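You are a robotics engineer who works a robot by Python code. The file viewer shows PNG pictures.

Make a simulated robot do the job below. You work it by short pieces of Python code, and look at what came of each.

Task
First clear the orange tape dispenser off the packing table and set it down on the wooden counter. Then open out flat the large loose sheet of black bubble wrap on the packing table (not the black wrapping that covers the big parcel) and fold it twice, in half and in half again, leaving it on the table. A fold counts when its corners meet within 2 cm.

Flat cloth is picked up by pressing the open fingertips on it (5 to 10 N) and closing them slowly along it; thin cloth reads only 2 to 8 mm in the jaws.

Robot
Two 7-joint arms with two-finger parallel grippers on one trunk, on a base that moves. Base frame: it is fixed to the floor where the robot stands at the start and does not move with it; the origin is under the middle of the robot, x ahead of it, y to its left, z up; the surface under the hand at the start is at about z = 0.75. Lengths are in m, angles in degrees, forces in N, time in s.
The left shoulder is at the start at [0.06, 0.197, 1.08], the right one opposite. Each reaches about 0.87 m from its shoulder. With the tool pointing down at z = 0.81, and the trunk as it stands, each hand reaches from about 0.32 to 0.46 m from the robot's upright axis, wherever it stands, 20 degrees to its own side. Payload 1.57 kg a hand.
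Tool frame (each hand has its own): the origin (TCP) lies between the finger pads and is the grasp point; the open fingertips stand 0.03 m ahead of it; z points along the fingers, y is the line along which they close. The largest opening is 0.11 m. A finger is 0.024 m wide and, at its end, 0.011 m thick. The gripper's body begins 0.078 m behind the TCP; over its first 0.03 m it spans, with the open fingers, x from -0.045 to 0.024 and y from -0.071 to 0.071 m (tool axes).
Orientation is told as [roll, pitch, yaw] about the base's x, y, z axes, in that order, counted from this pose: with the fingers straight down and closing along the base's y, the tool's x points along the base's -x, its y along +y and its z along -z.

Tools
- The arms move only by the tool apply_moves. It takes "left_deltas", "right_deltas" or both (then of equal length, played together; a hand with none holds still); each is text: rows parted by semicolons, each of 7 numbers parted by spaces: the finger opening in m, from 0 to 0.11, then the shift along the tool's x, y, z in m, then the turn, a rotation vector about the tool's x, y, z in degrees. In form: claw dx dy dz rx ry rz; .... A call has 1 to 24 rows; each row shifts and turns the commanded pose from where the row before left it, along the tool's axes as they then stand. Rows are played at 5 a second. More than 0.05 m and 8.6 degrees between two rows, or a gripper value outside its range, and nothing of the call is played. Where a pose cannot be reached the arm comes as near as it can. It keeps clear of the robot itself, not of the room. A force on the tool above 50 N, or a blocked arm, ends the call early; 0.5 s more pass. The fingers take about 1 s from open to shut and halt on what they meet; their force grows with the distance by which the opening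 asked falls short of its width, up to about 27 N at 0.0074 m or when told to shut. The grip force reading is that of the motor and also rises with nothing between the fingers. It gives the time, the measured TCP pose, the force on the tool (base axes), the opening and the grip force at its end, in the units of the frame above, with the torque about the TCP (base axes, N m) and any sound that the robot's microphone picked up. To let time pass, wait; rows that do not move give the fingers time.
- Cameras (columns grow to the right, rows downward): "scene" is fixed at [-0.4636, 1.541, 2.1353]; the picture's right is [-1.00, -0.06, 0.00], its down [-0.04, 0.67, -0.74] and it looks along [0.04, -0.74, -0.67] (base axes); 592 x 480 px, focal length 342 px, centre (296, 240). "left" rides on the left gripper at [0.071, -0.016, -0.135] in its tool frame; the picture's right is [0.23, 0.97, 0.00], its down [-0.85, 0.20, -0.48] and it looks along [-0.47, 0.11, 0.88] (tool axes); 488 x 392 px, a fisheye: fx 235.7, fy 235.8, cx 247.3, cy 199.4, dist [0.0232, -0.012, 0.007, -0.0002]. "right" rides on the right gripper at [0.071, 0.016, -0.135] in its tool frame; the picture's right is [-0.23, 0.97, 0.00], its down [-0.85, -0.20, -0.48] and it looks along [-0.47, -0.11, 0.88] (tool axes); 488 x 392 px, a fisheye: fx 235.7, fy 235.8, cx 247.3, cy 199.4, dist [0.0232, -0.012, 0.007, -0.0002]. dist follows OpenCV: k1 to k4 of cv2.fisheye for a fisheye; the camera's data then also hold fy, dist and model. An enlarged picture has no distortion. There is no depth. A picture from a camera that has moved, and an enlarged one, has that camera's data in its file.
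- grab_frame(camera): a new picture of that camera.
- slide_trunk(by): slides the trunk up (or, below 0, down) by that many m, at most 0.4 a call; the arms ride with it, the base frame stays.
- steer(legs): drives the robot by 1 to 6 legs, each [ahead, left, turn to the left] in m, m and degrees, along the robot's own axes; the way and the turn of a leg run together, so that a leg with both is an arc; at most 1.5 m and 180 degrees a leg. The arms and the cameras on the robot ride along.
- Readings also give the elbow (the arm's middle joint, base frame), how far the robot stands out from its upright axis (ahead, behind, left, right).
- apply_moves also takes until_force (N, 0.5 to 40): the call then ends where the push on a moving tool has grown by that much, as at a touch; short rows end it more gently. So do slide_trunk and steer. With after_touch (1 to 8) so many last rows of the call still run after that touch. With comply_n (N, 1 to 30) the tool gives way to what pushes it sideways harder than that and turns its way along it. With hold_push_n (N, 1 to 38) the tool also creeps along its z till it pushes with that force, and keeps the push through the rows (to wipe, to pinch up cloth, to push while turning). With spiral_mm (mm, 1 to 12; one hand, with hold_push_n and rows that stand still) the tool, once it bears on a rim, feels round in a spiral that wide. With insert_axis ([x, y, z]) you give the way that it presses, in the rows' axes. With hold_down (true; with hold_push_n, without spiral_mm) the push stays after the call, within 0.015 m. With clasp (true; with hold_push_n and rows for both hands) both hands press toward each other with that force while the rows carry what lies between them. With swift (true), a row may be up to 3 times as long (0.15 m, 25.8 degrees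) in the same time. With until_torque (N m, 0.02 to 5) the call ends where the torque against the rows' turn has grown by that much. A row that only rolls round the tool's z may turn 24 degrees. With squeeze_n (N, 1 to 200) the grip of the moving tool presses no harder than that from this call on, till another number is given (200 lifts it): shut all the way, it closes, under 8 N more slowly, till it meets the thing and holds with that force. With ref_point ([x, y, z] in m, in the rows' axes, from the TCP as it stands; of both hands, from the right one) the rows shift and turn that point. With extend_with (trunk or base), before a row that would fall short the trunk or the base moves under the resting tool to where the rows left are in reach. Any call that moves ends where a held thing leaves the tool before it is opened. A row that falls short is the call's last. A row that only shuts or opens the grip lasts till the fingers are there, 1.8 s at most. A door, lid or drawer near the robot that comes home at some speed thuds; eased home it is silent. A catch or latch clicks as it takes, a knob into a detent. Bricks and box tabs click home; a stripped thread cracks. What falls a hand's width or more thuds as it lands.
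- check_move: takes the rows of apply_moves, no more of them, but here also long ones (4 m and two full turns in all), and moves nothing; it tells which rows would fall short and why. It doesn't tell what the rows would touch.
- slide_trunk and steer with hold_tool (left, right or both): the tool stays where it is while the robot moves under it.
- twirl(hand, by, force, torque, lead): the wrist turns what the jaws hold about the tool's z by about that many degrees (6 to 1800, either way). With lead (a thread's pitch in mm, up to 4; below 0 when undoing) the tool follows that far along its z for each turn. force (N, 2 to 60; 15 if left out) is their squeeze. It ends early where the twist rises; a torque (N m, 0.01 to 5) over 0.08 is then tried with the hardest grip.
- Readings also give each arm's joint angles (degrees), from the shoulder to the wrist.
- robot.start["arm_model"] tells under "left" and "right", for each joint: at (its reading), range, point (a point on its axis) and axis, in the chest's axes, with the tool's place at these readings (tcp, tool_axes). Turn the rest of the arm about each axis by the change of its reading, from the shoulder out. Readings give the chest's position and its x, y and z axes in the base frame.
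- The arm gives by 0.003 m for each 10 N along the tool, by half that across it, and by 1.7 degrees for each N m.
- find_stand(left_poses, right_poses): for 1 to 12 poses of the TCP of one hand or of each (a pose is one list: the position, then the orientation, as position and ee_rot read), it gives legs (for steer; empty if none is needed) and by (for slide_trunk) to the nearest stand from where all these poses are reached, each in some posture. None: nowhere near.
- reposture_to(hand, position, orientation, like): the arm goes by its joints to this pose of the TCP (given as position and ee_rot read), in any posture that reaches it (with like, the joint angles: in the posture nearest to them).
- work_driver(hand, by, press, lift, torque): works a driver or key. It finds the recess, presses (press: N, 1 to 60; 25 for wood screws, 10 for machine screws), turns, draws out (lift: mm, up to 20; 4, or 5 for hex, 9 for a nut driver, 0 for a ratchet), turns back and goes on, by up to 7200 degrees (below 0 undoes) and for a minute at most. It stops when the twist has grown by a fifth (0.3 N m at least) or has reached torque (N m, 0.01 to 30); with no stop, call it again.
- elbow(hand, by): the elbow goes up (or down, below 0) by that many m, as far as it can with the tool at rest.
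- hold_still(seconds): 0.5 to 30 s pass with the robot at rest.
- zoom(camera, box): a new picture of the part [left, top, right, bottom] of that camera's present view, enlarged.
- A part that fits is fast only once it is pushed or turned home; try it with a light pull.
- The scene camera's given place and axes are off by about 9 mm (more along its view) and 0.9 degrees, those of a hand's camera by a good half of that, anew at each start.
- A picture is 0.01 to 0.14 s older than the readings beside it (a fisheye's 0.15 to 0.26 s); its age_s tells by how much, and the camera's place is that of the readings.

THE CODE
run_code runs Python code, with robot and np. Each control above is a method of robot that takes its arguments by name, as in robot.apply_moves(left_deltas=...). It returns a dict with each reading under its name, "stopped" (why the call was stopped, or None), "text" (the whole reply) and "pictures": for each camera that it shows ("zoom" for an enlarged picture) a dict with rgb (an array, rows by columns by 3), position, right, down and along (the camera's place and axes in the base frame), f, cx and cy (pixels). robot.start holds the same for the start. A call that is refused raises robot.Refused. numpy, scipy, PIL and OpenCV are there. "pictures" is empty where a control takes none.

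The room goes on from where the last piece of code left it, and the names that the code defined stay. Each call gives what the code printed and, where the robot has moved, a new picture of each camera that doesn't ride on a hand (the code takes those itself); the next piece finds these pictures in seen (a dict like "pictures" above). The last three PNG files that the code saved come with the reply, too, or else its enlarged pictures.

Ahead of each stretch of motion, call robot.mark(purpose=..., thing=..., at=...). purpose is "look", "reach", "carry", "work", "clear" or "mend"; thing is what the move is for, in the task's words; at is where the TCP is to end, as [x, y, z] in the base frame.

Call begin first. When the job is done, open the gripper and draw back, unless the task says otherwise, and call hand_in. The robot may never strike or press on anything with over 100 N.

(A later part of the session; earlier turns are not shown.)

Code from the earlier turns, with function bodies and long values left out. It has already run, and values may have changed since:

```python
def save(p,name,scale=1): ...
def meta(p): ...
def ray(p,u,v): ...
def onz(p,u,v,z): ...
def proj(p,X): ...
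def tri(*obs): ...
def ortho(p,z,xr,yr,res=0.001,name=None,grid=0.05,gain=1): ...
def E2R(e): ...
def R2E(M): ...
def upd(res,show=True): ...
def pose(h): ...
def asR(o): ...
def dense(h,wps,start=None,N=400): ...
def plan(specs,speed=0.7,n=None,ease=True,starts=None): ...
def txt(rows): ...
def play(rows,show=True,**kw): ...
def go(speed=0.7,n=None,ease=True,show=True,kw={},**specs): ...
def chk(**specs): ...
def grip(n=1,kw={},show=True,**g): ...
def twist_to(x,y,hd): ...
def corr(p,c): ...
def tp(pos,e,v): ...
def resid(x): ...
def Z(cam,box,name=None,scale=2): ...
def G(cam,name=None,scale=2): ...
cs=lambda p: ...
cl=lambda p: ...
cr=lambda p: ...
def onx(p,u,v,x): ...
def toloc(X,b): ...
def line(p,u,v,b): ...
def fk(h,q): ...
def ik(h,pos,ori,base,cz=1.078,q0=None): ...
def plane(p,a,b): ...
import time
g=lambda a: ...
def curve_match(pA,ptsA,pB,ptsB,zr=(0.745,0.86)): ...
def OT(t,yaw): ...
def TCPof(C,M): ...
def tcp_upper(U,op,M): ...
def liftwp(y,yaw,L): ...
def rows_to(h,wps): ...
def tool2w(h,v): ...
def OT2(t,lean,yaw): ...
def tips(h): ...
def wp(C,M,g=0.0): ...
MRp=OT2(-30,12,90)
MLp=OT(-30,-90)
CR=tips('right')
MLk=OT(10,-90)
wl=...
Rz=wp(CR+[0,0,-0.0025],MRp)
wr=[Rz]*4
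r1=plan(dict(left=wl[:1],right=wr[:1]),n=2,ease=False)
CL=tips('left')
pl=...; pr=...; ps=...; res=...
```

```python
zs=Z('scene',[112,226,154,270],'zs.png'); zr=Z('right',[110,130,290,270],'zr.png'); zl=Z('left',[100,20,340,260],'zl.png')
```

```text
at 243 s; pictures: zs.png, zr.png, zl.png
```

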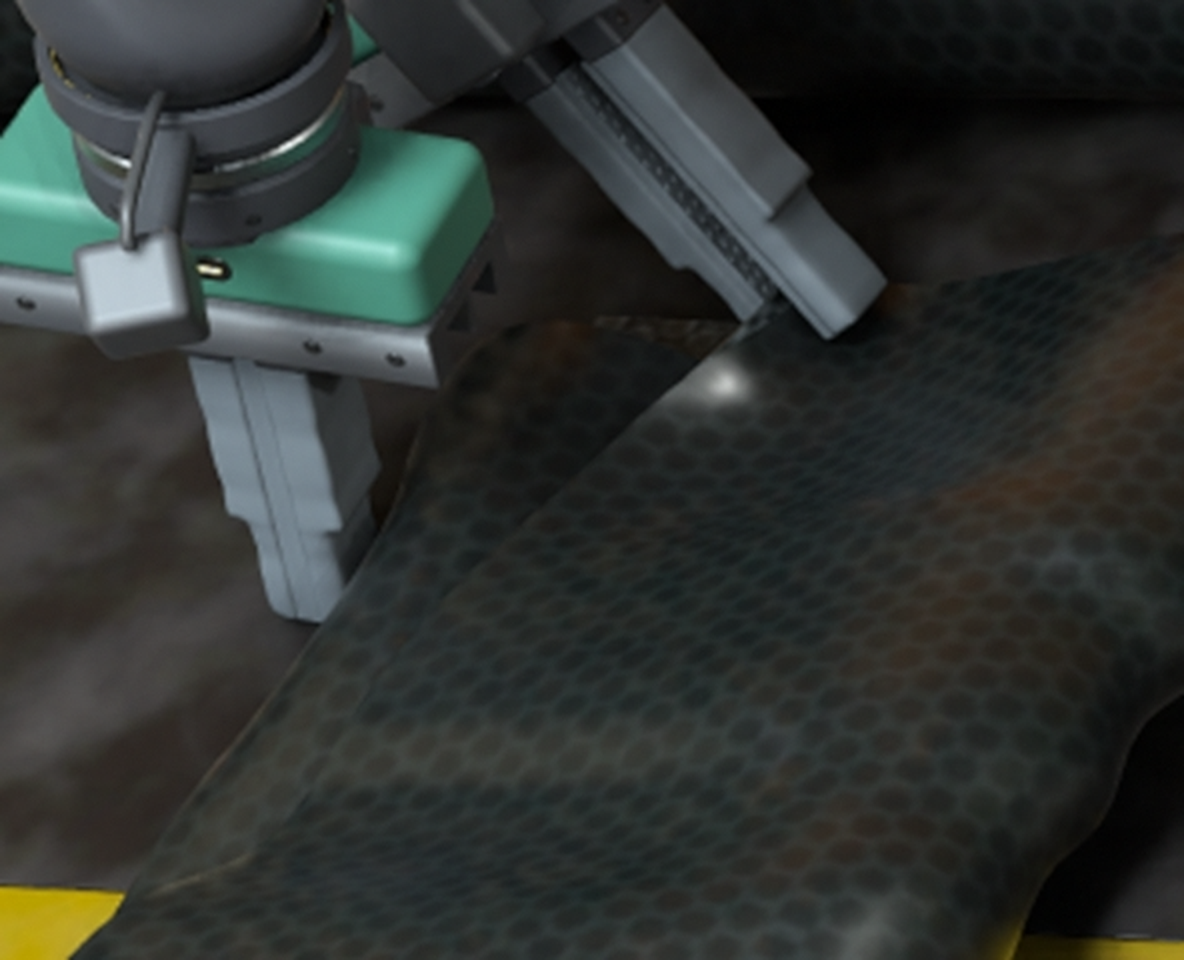

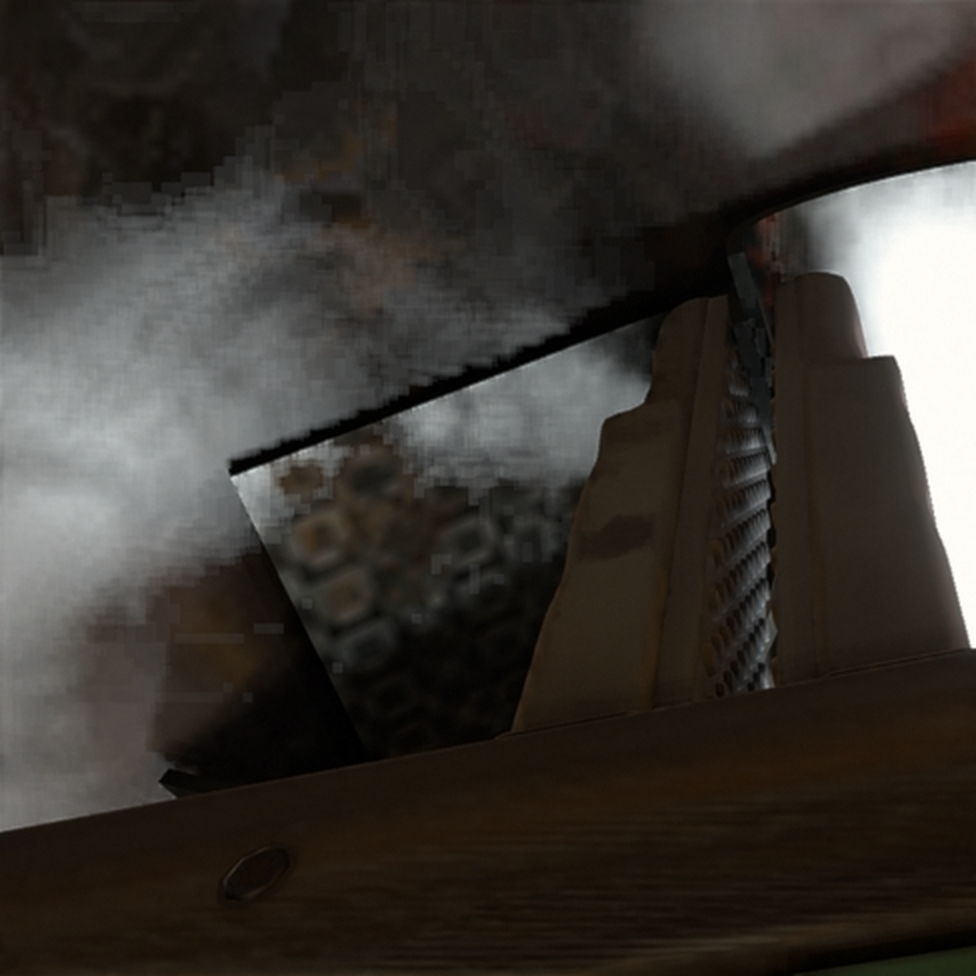

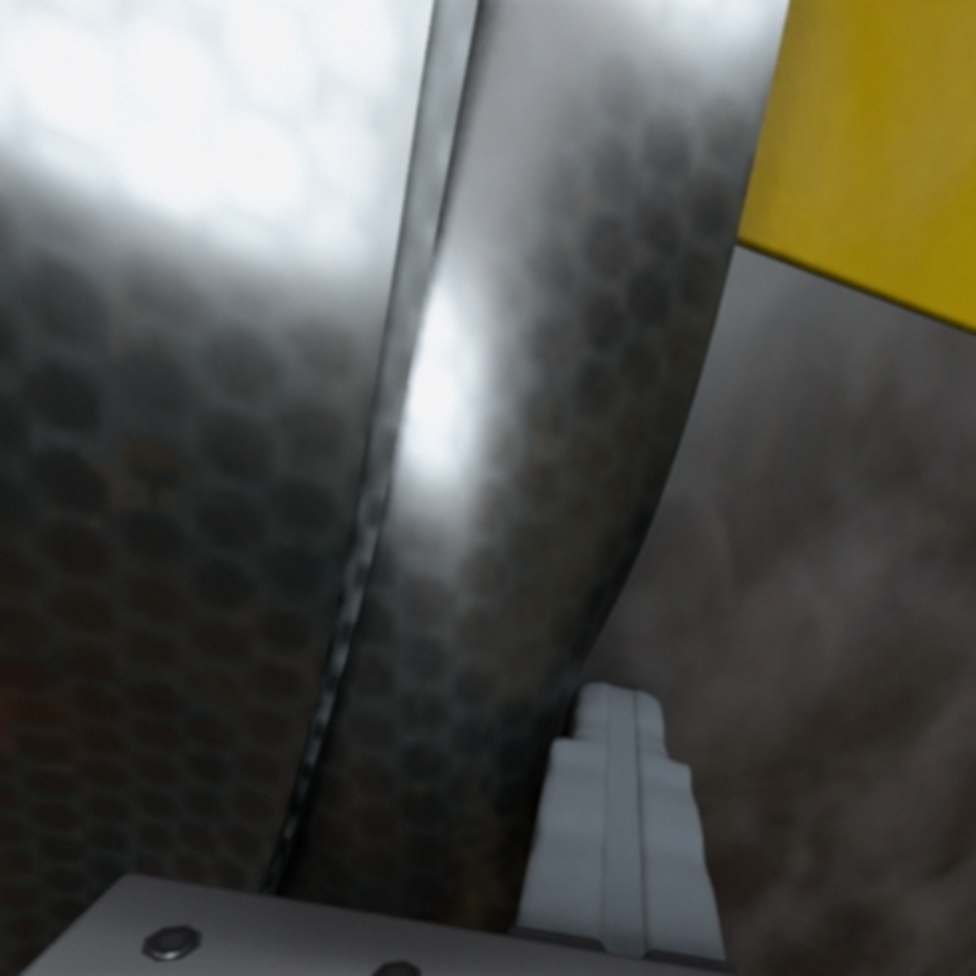

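```python
wr=[wp([0.538,0.076,0.80],OT2(-28,12,90)),wp([0.508,0.082,0.875],OT2(-18,12,90))]
chk(right=wr)
robot.mark(purpose="mend", thing="bubble wrap: lift the flap off the slipped second layer", at=list(wr[-1][0]))
res=go(n=7,right=wr)
time.sleep(0.7)
pl=G('left','l.png'); pr=G('right','r.png'); ps=Z('scene',[90,205,200,315],'z.png')
print(tips('left'),tips('right'))
```

```text
every row is in reach
t 245.7 stopped: None
  left [0.6401, 0.1722, 0.7815] [10.2, 0.0, -89.7] F [-1.8, -0.2, 1.5] op 0.0002 gf 21.6 q [6.4, 45.8, 11.0, 105.5, -23.6, 20.4, -67.6]
  right [0.5165, 0.0772, 0.9024] [18.2, -12.0, 90.2] F [0.4, -0.3, 0.2] op 0.005 gf 26.8 q [11.6, 59.9, 65.7, 91.1, -34.6, 66.8, -34.4]
  base [0.1089, -0.0063, 0.1] chest [0.1096, -0.0091, 1.0795]
   ["right joints allow a turn about the tool's z of: [160.0, -160.0]", 'stops so far: 1']
[0.64541247 0.17222782 0.75197413] [0.50710933 0.08309257 0.87452361]
at 246 s; pictures: scene, l.png, r.png, z.png
```

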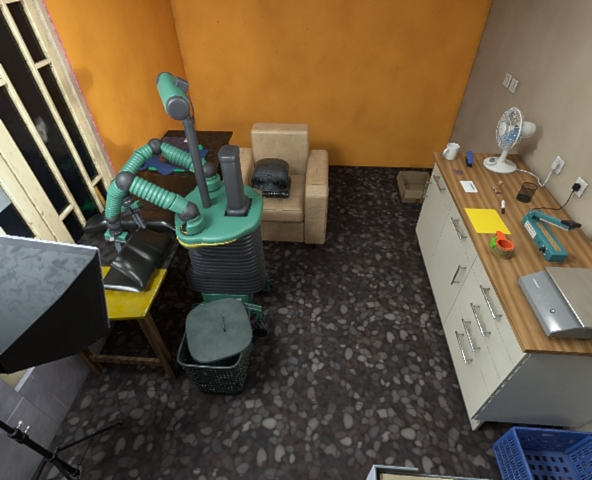

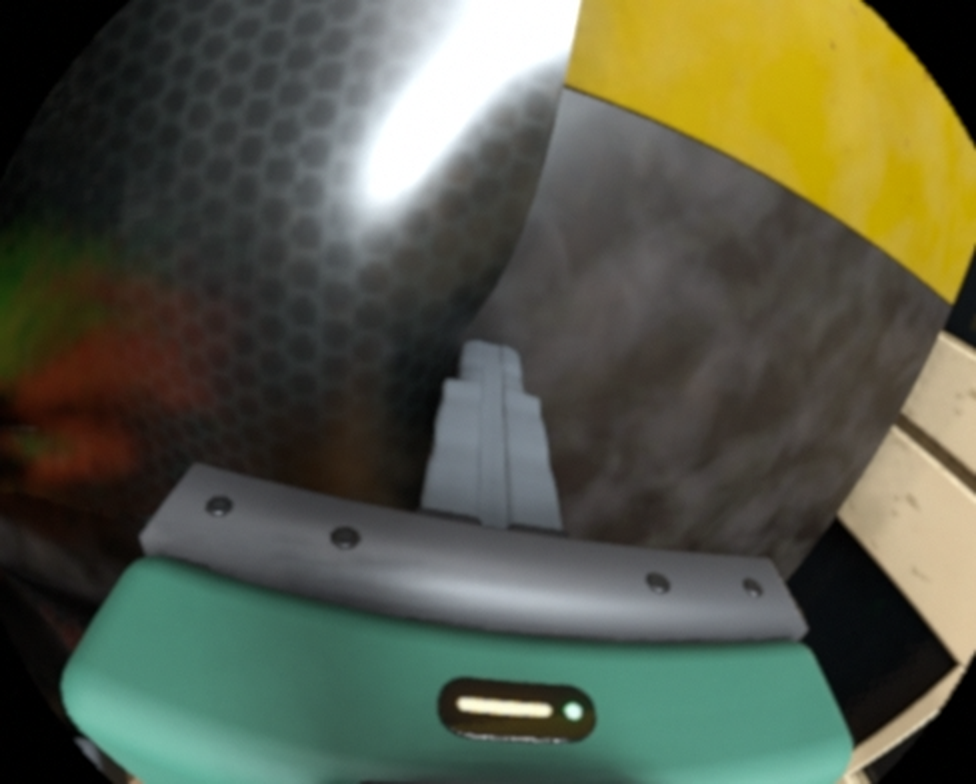

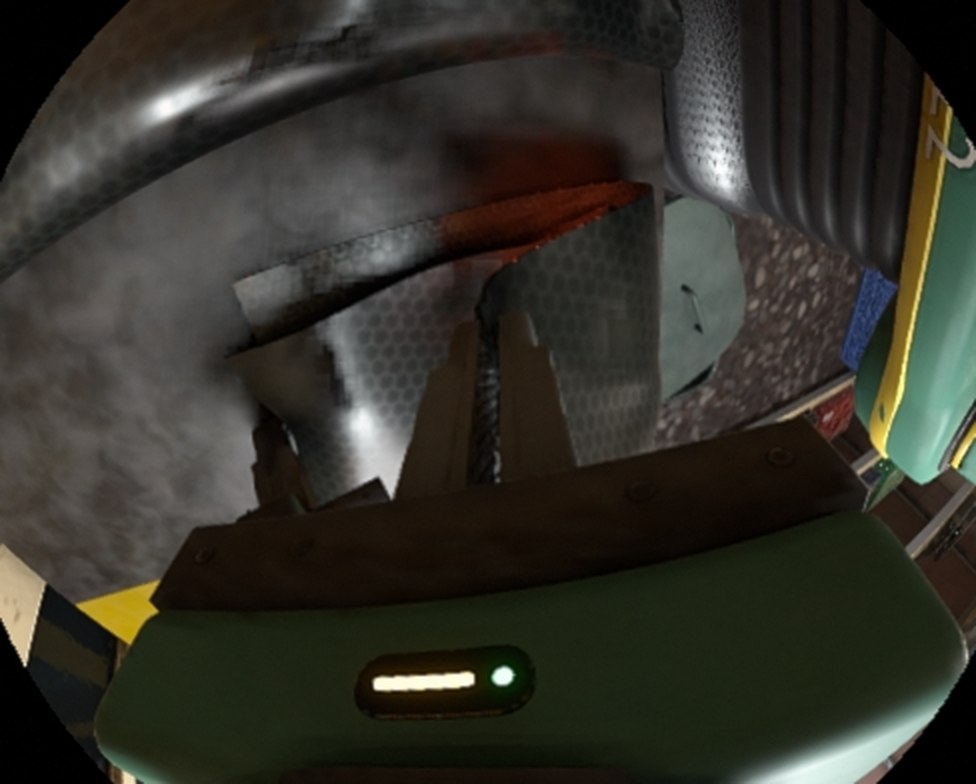

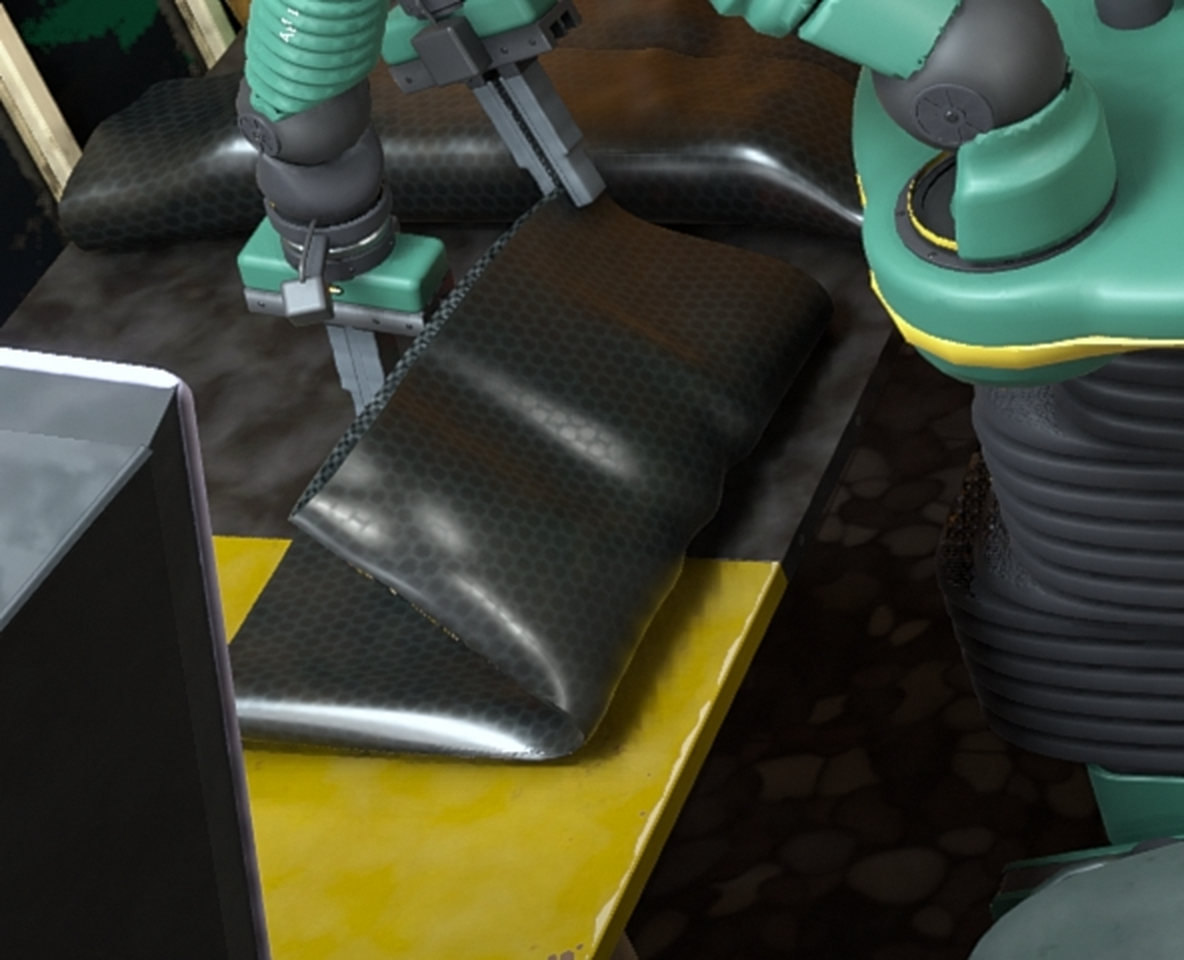

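```python
zr=Z('right',[95,80,335,260],'zr.png'); zl=Z('left',[10,20,300,290],'zl.png')
print('L1',onz(pr,232/2,285/2,0.753),onz(pr,440/2,216/2,0.753),onz(pr,600/2,182/2,0.753))
print('L2',[onz(pr,224/2,357/2,z).round(4) for z in (0.753,0.763,0.773)])
```

```text
L1 [0.61845224 0.06279688 0.753     ] [0.49219068 0.06556099 0.753     ] [0.38589048 0.06903605 0.753     ]
L2 [array([0.6437, 0.1032, 0.753 ]), array([0.6398, 0.0987, 0.763 ]), array([0.6359, 0.0942, 0.773 ])]
at 246 s; pictures: zr.png, zl.png
```

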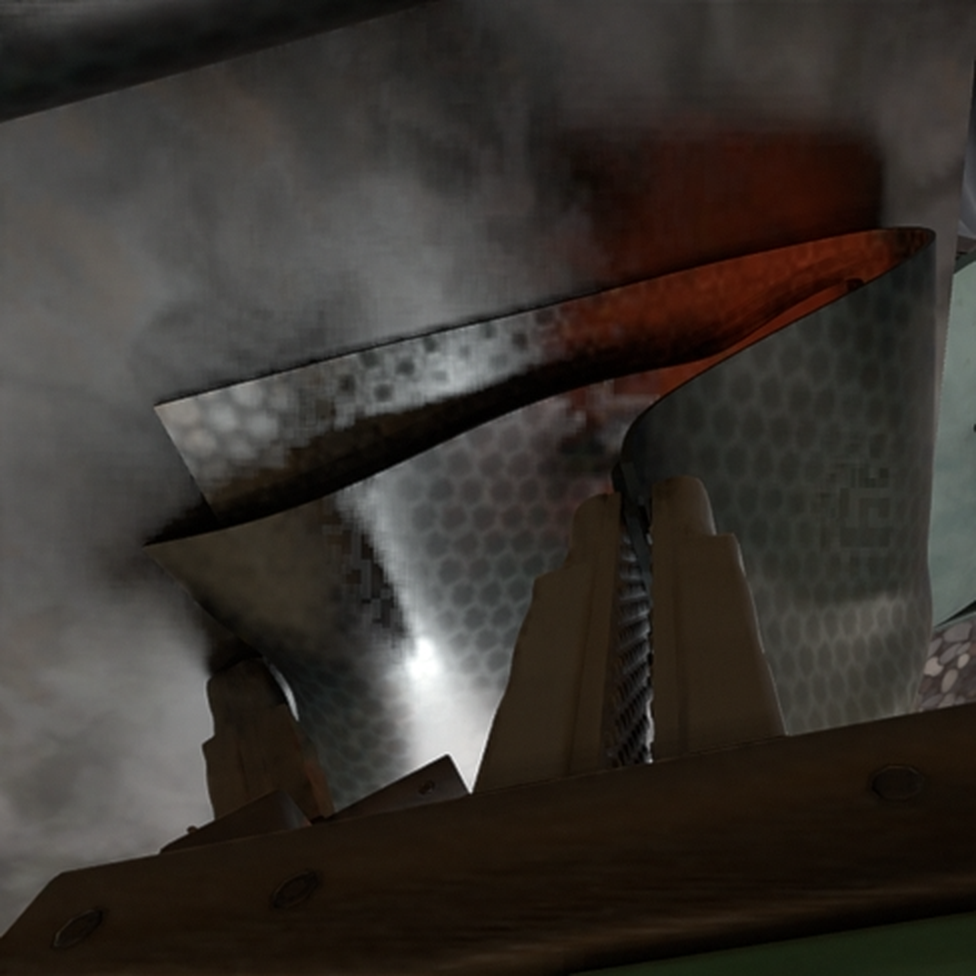

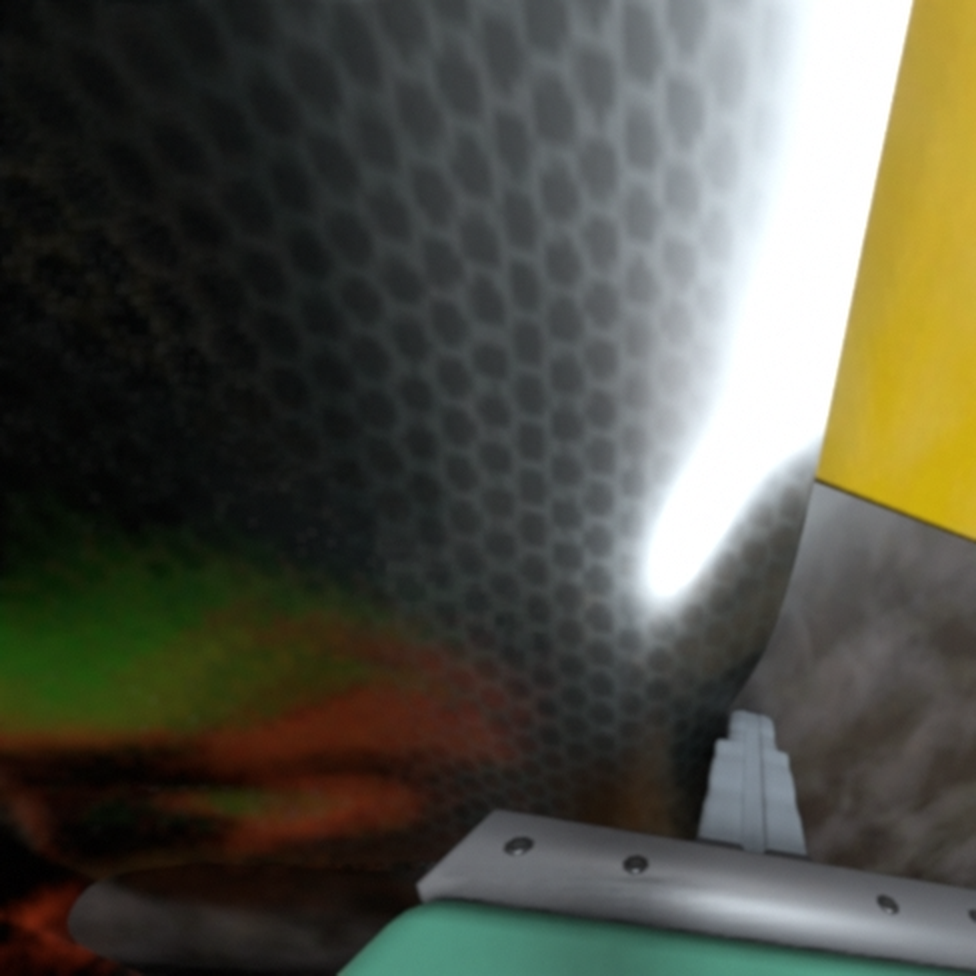

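```python
MLv=OT(3,-90)
robot.mark(purpose="mend", thing="bubble wrap: take the slipped second layer by its rim", at=list(TCPof([0.664,0.195,0.755],MLv)))
res=go(n=5,left=[wp([0.668,0.185,0.755],OT(8,-90)),wp([0.672,0.195,0.775],MLv)])
time.sleep(0.8)
pl=G('left','l.png'); pr=G('right','r.png'); zl=Z('left',[150,80,310,240],'zl.png')
print(tips('left'),tips('right'))
```

```text
t 248.0 stopped: None
  left [0.6716, 0.1938, 0.8037] [3.1, -0.1, -90.2] F [-0.2, 0.1, -0.5] op 0.0002 gf 21.4 q [12.6, 50.2, 17.1, 90.1, -20.4, 39.5, -76.5]
  right [0.5168, 0.0774, 0.9022] [18.2, -12.0, 90.2] F [1.0, -0.3, 0.0] op 0.005 gf 27.1 q [11.6, 59.9, 65.7, 91.1, -34.6, 66.8, -34.4]
  base [0.1089, -0.0063, 0.1] chest [0.1101, -0.0089, 1.0795]
   ["left joints allow a turn about the tool's z of: [120.0, -280.0]", 'stops so far: 1']
[0.67322217 0.19374205 0.77374395] [0.50740933 0.08329257 0.87432361]
at 248 s; pictures: scene, l.png, r.png, zl.png
```

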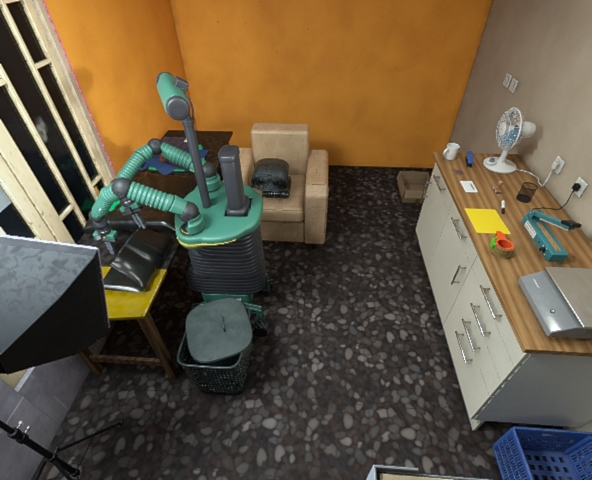

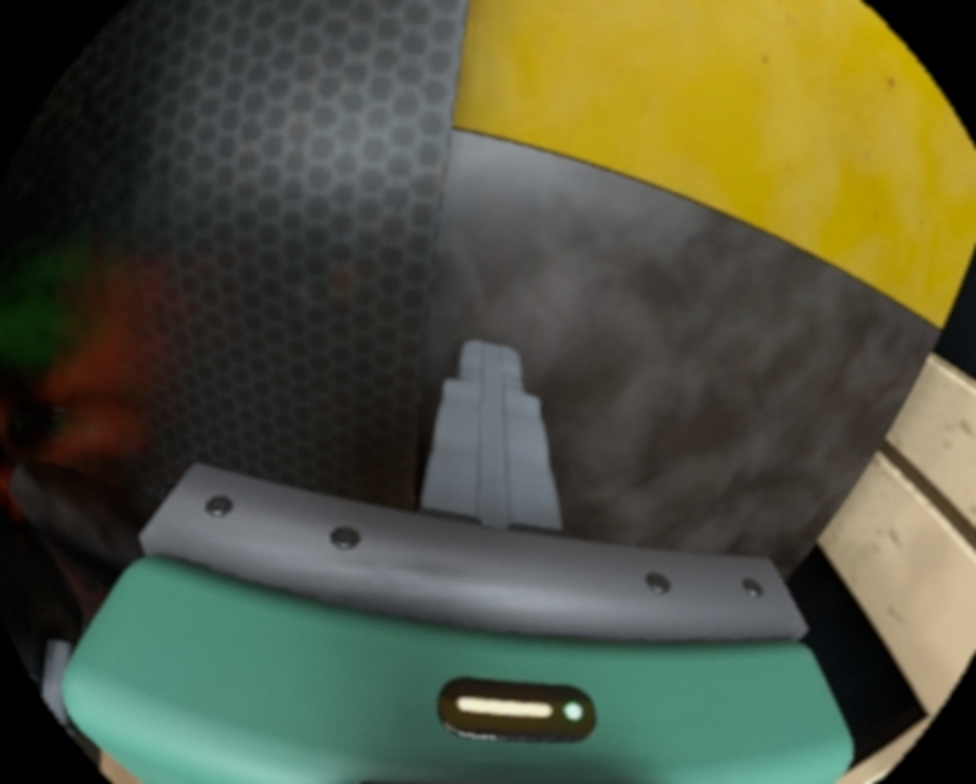

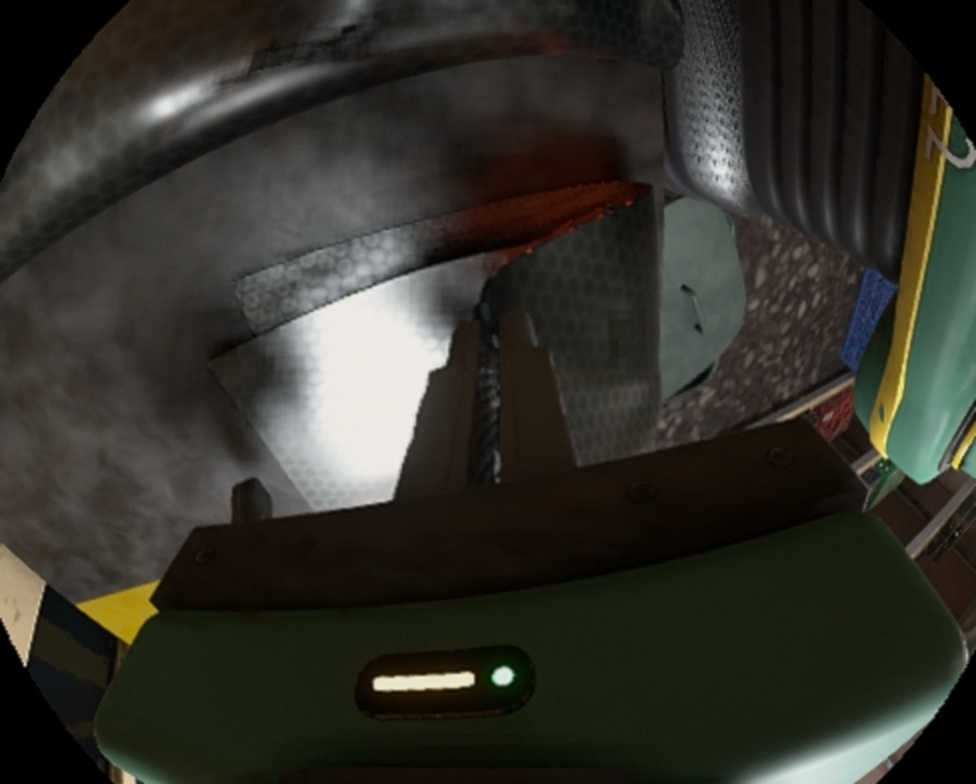

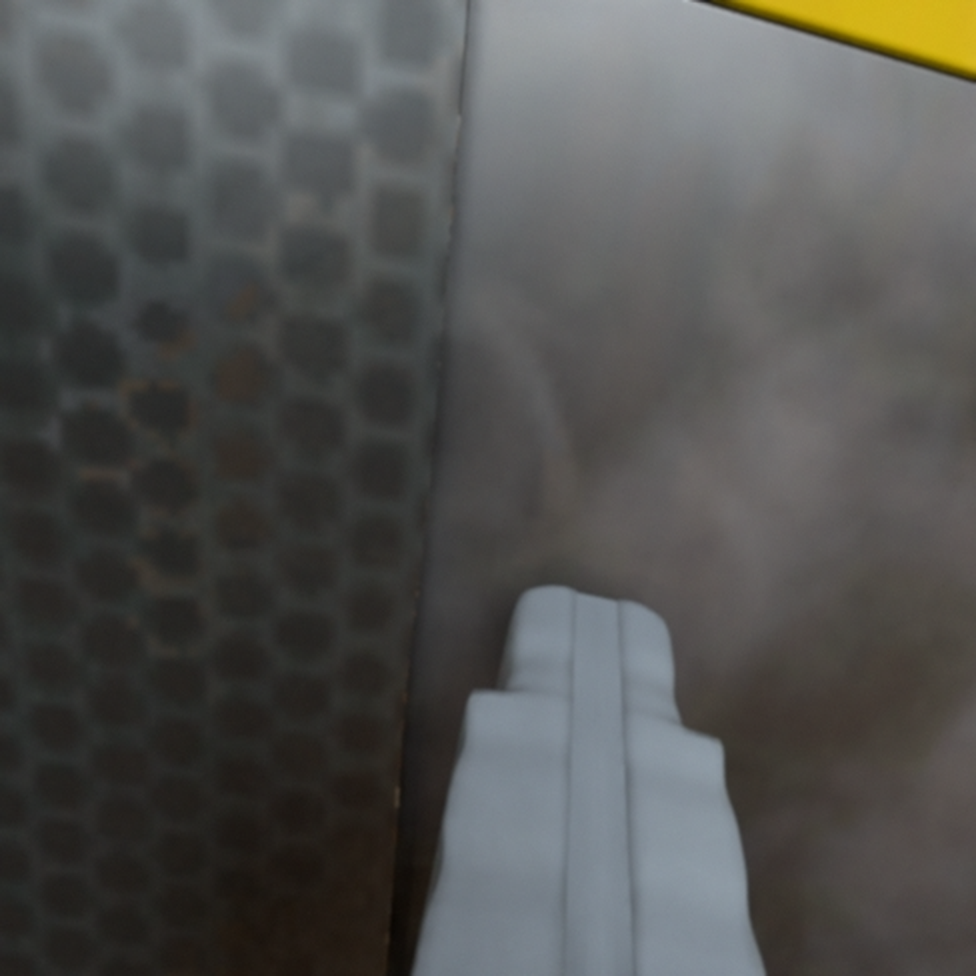

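```python
print('L1',onz(pr,233/2,281/2,0.753))
print('L2',onz(pr,208/2,362/2,0.754), onz(pr,310/2,508/2,0.754))
for u,v in [(468,20),(440,400),(415,650),(392,900)]: print(onz(zl,u/2,v/2,0.755).round(4))
zr=Z('right',[95,80,335,260],'zr.png')
```

```text
L1 [0.61705759 0.06091043 0.753     ]
L2 [0.6546213  0.10166591 0.754     ] [0.64927364 0.24906269 0.754     ]
[0.6428 0.2701 0.755 ]
[0.647  0.2229 0.755 ]
[0.6495 0.1835 0.755 ]
[0.6529 0.1349 0.755 ]
at 248 s; pictures: zr.png
```

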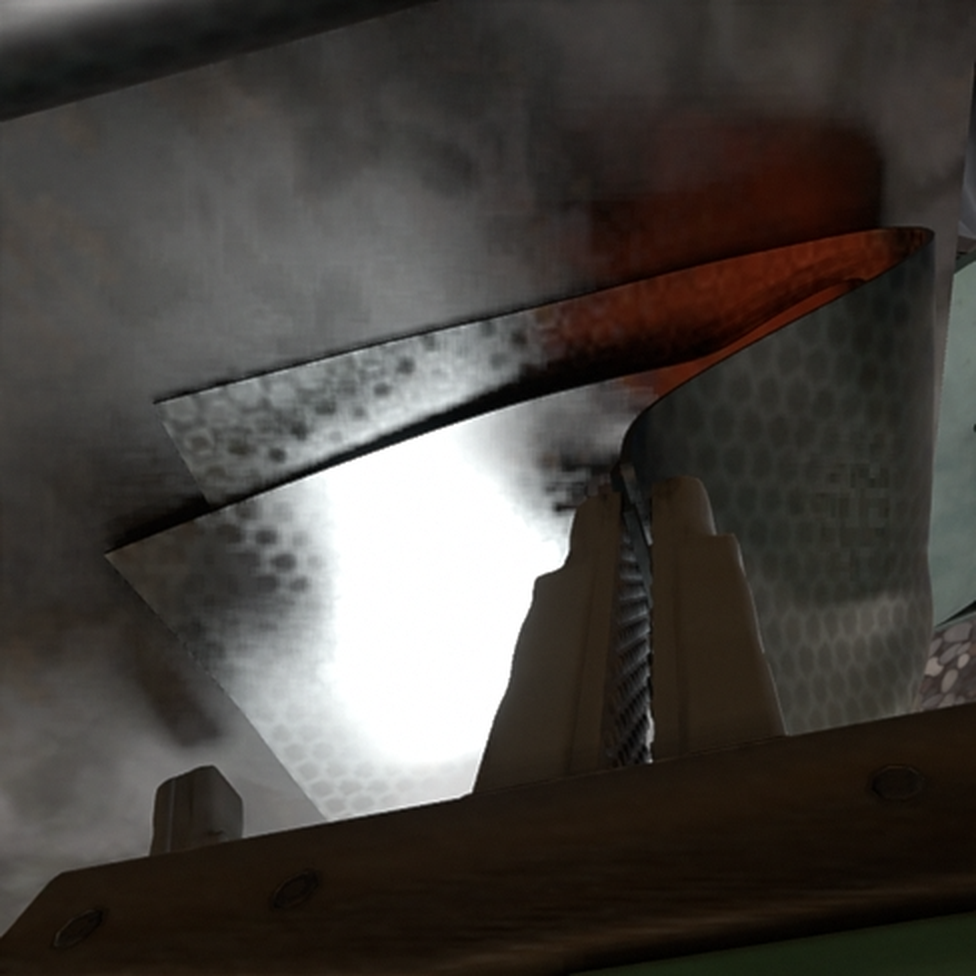

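```python
res=go(n=3,left=[wp([0.6505,0.198,0.760],MLv)],show=False)
res=go(n=3,ease=False,kw=dict(until_force=3),left=[wp([0.6505,0.198,0.749],MLv)])
CL=tips('left'); print(CL)
if res['stopped'] and 'left' in res['stopped']:
    zt=CL[2]-0.002
    robot.mark(purpose="mend", thing="bubble wrap: draw the slipped second layer back over the lowest one", at=list(TCPof([0.630,0.168,zt],MLv)))
    r1=plan(dict(left=[wp([CL[0],CL[1],zt],MLv),wp([CL[0]-0.003,CL[1]-0.008,zt],MLv),wp([CL[0]-0.019,CL[1]-0.028,zt],MLv)]),n=8,ease=True)
    r1=np.vstack([[[0,0,0,0.002,0,0,0]],plan(dict(left=[wp([CL[0]-0.003,CL[1]-0.008,CL[2]],MLv),wp([CL[0]-0.019,CL[1]-0.028,CL[2]],MLv)]),n=7,ease=True)['left']])
    res=play({'left':r1})
    time.sleep(0.8)
    pl=G('left','l.png'); pr=G('right','r.png'); zr=Z('right',[95,80,335,260],'zr.png')
    print(tips('left'),tips('right'))
```

```text
t 250.3 stopped: stopped in row 3 (left hand): the force on the tool changed by as much as was asked; the commanded pose now lies on the row's line, as far along as the tool got
  left [0.6479, 0.1978, 0.7852] [3.1, 0.0, -90.1] F [0.5, 0.2, 0.2] op 0.0002 gf 21.5 q [12.7, 49.8, 15.7, 95.8, -21.5, 34.1, -75.1]
  right [0.5165, 0.0773, 0.9023] [18.2, -12.0, 90.2] F [0.2, -0.1, -0.4] op 0.005 gf 27.2 q [11.6, 59.9, 65.7, 91.1, -34.6, 66.8, -34.4]
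  base [0.1089, -0.0063, 0.1] chest [0.1097, -0.009, 1.0794]
   ["left joints allow a turn about the tool's z of: [120.0, -260.0]", 'stops so far: 1', "stopped in row 3 (left hand): the force on the tool changed by as much as was asked; the commanded pose now lies on the row's line, as far along as the tool got"]
[0.64952236 0.19779717 0.7552439 ]
t 252.4 stopped: None
  left [0.6301, 0.1707, 0.7838] [3.1, 0.1, -90.1] F [-0.3, 1.2, 4.3] op 0.0002 gf 20.6 q [9.1, 47.7, 14.9, 100.6, -21.7, 31.4, -70.9]
  right [0.5165, 0.0771, 0.9024] [18.2, -12.0, 90.2] F [1.0, 0.6, 0.5] op 0.005 gf 27.2 q [11.6, 59.9, 65.6, 91.1, -34.6, 66.8, -34.5]
  base [0.1089, -0.0063, 0.1] chest [0.1095, -0.0092, 1.0795]
   ["left joints allow a turn about the tool's z of: [130.0, -230.0]", 'stops so far: 1']
[0.63172245 0.17074945 0.75384395] [0.50710933 0.08299257 0.87452361]
at 252 s; pictures: scene, l.png, r.png, zr.png
```

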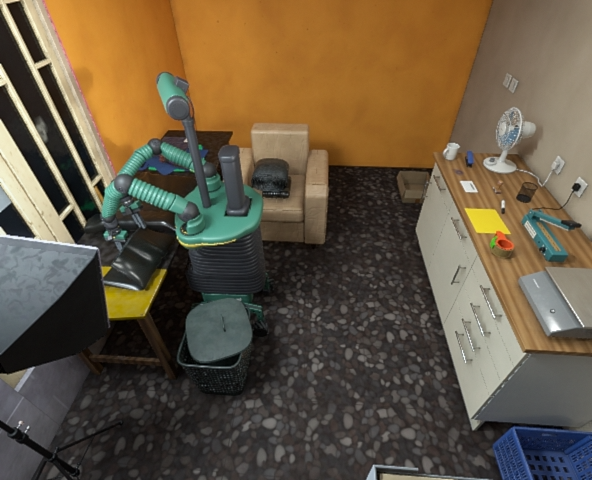

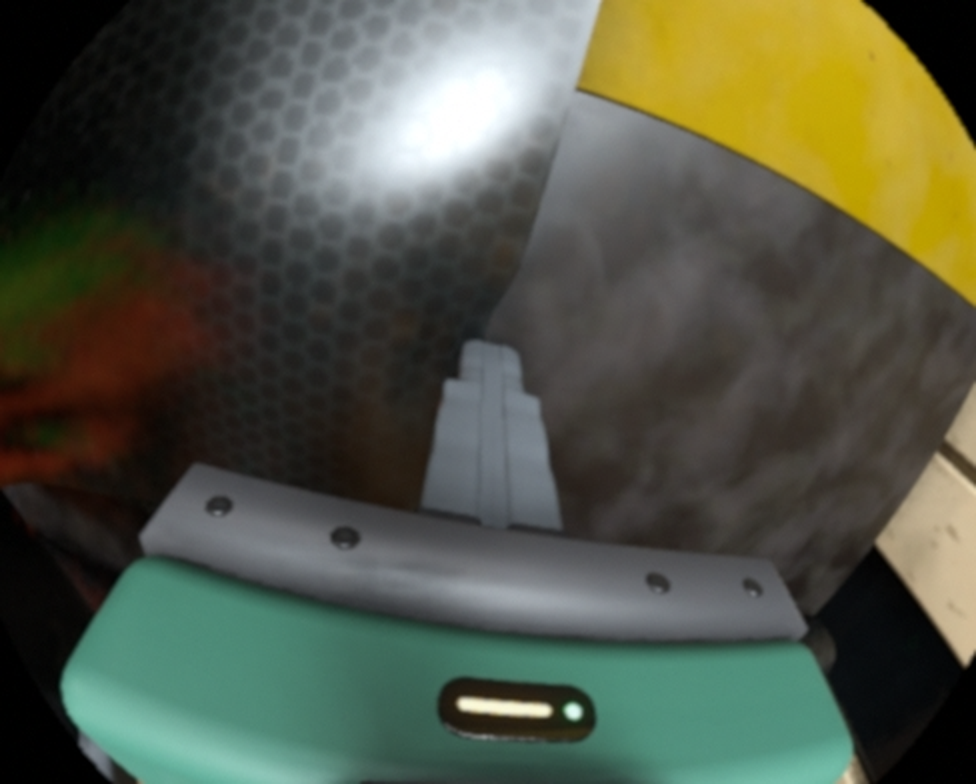

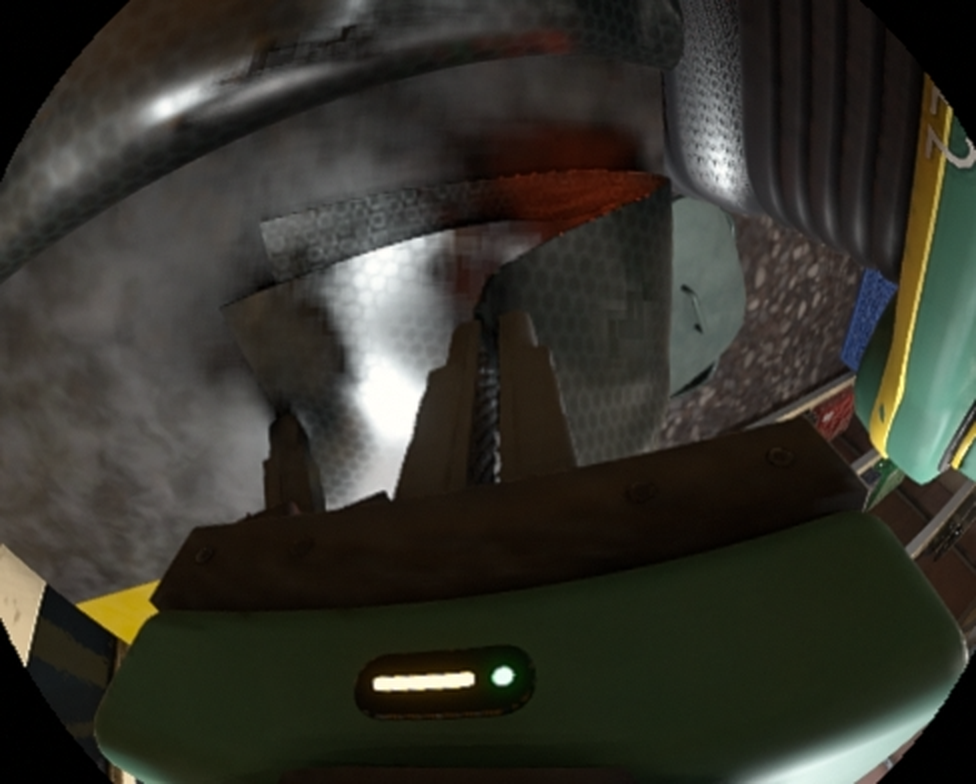

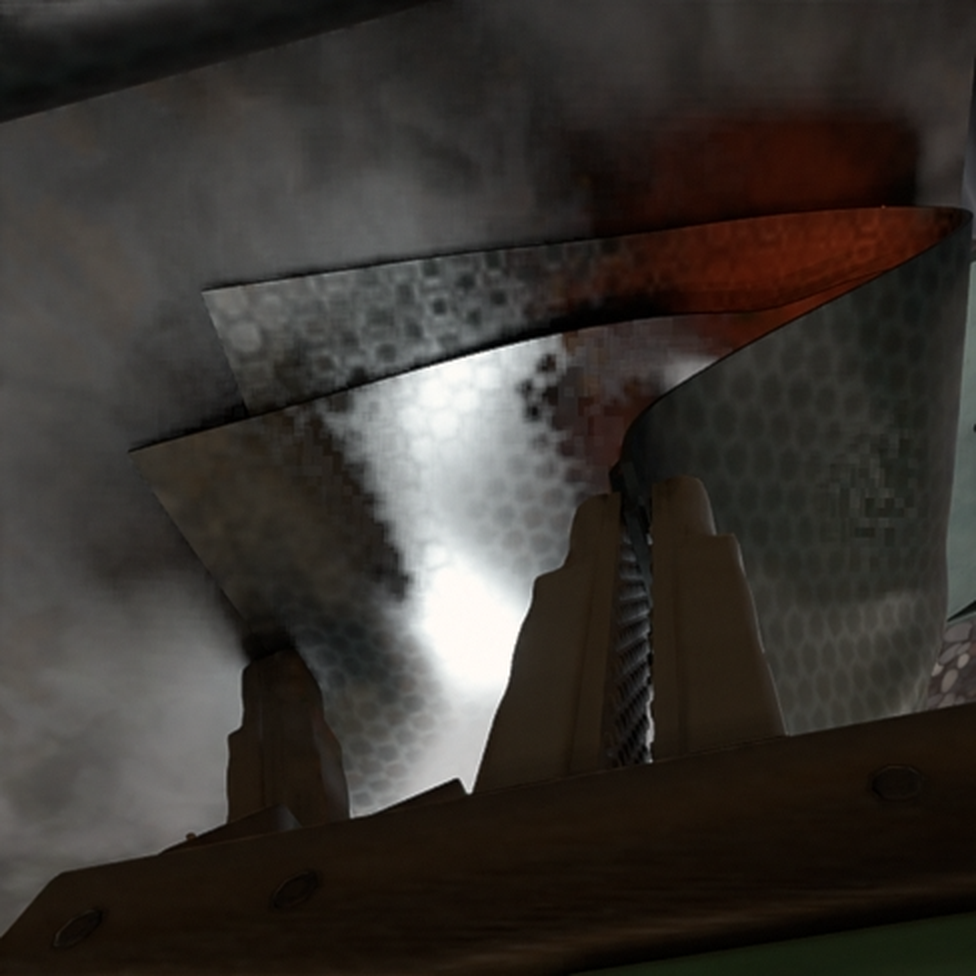

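```python
print('L1',onz(pr,260/2,223/2,0.753),onz(pr,450/2,182/2,0.753))
print('L2',onz(pr,220/2,309/2,0.754))
ps=Z('scene',[90,205,200,315],'z.png')
```

```text
L1 [0.5894573  0.03540011 0.753     ] [0.48206759 0.04729376 0.753     ]
L2 [0.63106045 0.07306783 0.754     ]
at 252 s; pictures: z.png
```

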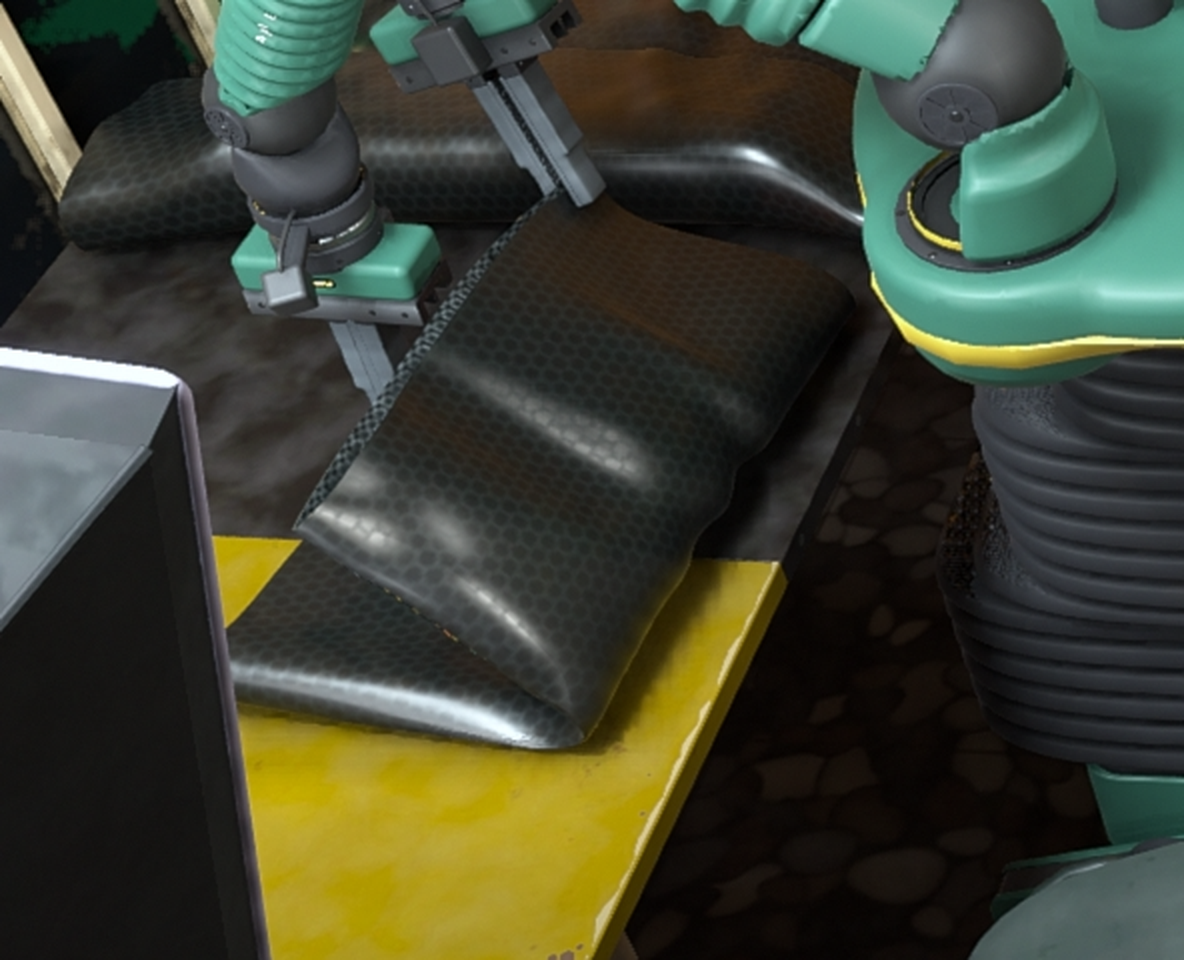

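```python
CL=tips('left'); z0=CL[2]
wl=[wp([CL[0]+0.020,CL[1]+0.031,z0],MLv),wp([CL[0]+0.0205,CL[1]+0.032,z0],MLv)]
wr=[wp([0.520,0.084,0.845],OT2(-23,12,90)),wp([0.536,0.078,0.782],MRp)]
chk(left=wl,right=wr)
robot.mark(purpose="mend", thing="bubble wrap: turn the sheet back and pin its lowest layer", at=list(TCPof([0.536,0.078,0.763],MRp)))
res=go(n=9,left=wl,right=wr)
time.sleep(0.7)
pl=G('left','l.png'); pr=G('right','r.png'); ps=Z('scene',[90,205,200,315],'z.png')
print(tips('left'),tips('right'))
```

```text
every row is in reach
t 254.8 stopped: None
  left [0.6499, 0.2013, 0.7834] [2.9, 0.0, -90.0] F [-0.4, -1.3, 7.5] op 0.0002 gf 21.5 q [13.4, 50.3, 16.0, 95.2, -21.6, 34.5, -75.8]
  right [0.5503, 0.0715, 0.8057] [29.5, -11.8, 90.1] F [0.2, 1.4, 0.3] op 0.005 gf 26.9 q [2.9, 78.7, 58.1, 66.8, -34.1, 77.4, -47.7]
  base [0.1089, -0.0063, 0.1] chest [0.1092, -0.0094, 1.0795]
   ["left joints allow a turn about the tool's z of: [120.0, -270.0]", "right joints allow a turn about the tool's z of: [250.0, -130.0]", 'stops so far: 1']
[0.65141779 0.2013     0.75343842] [0.535518   0.07681374 0.78014112]
at 255 s; pictures: scene, l.png, r.png, z.png
```

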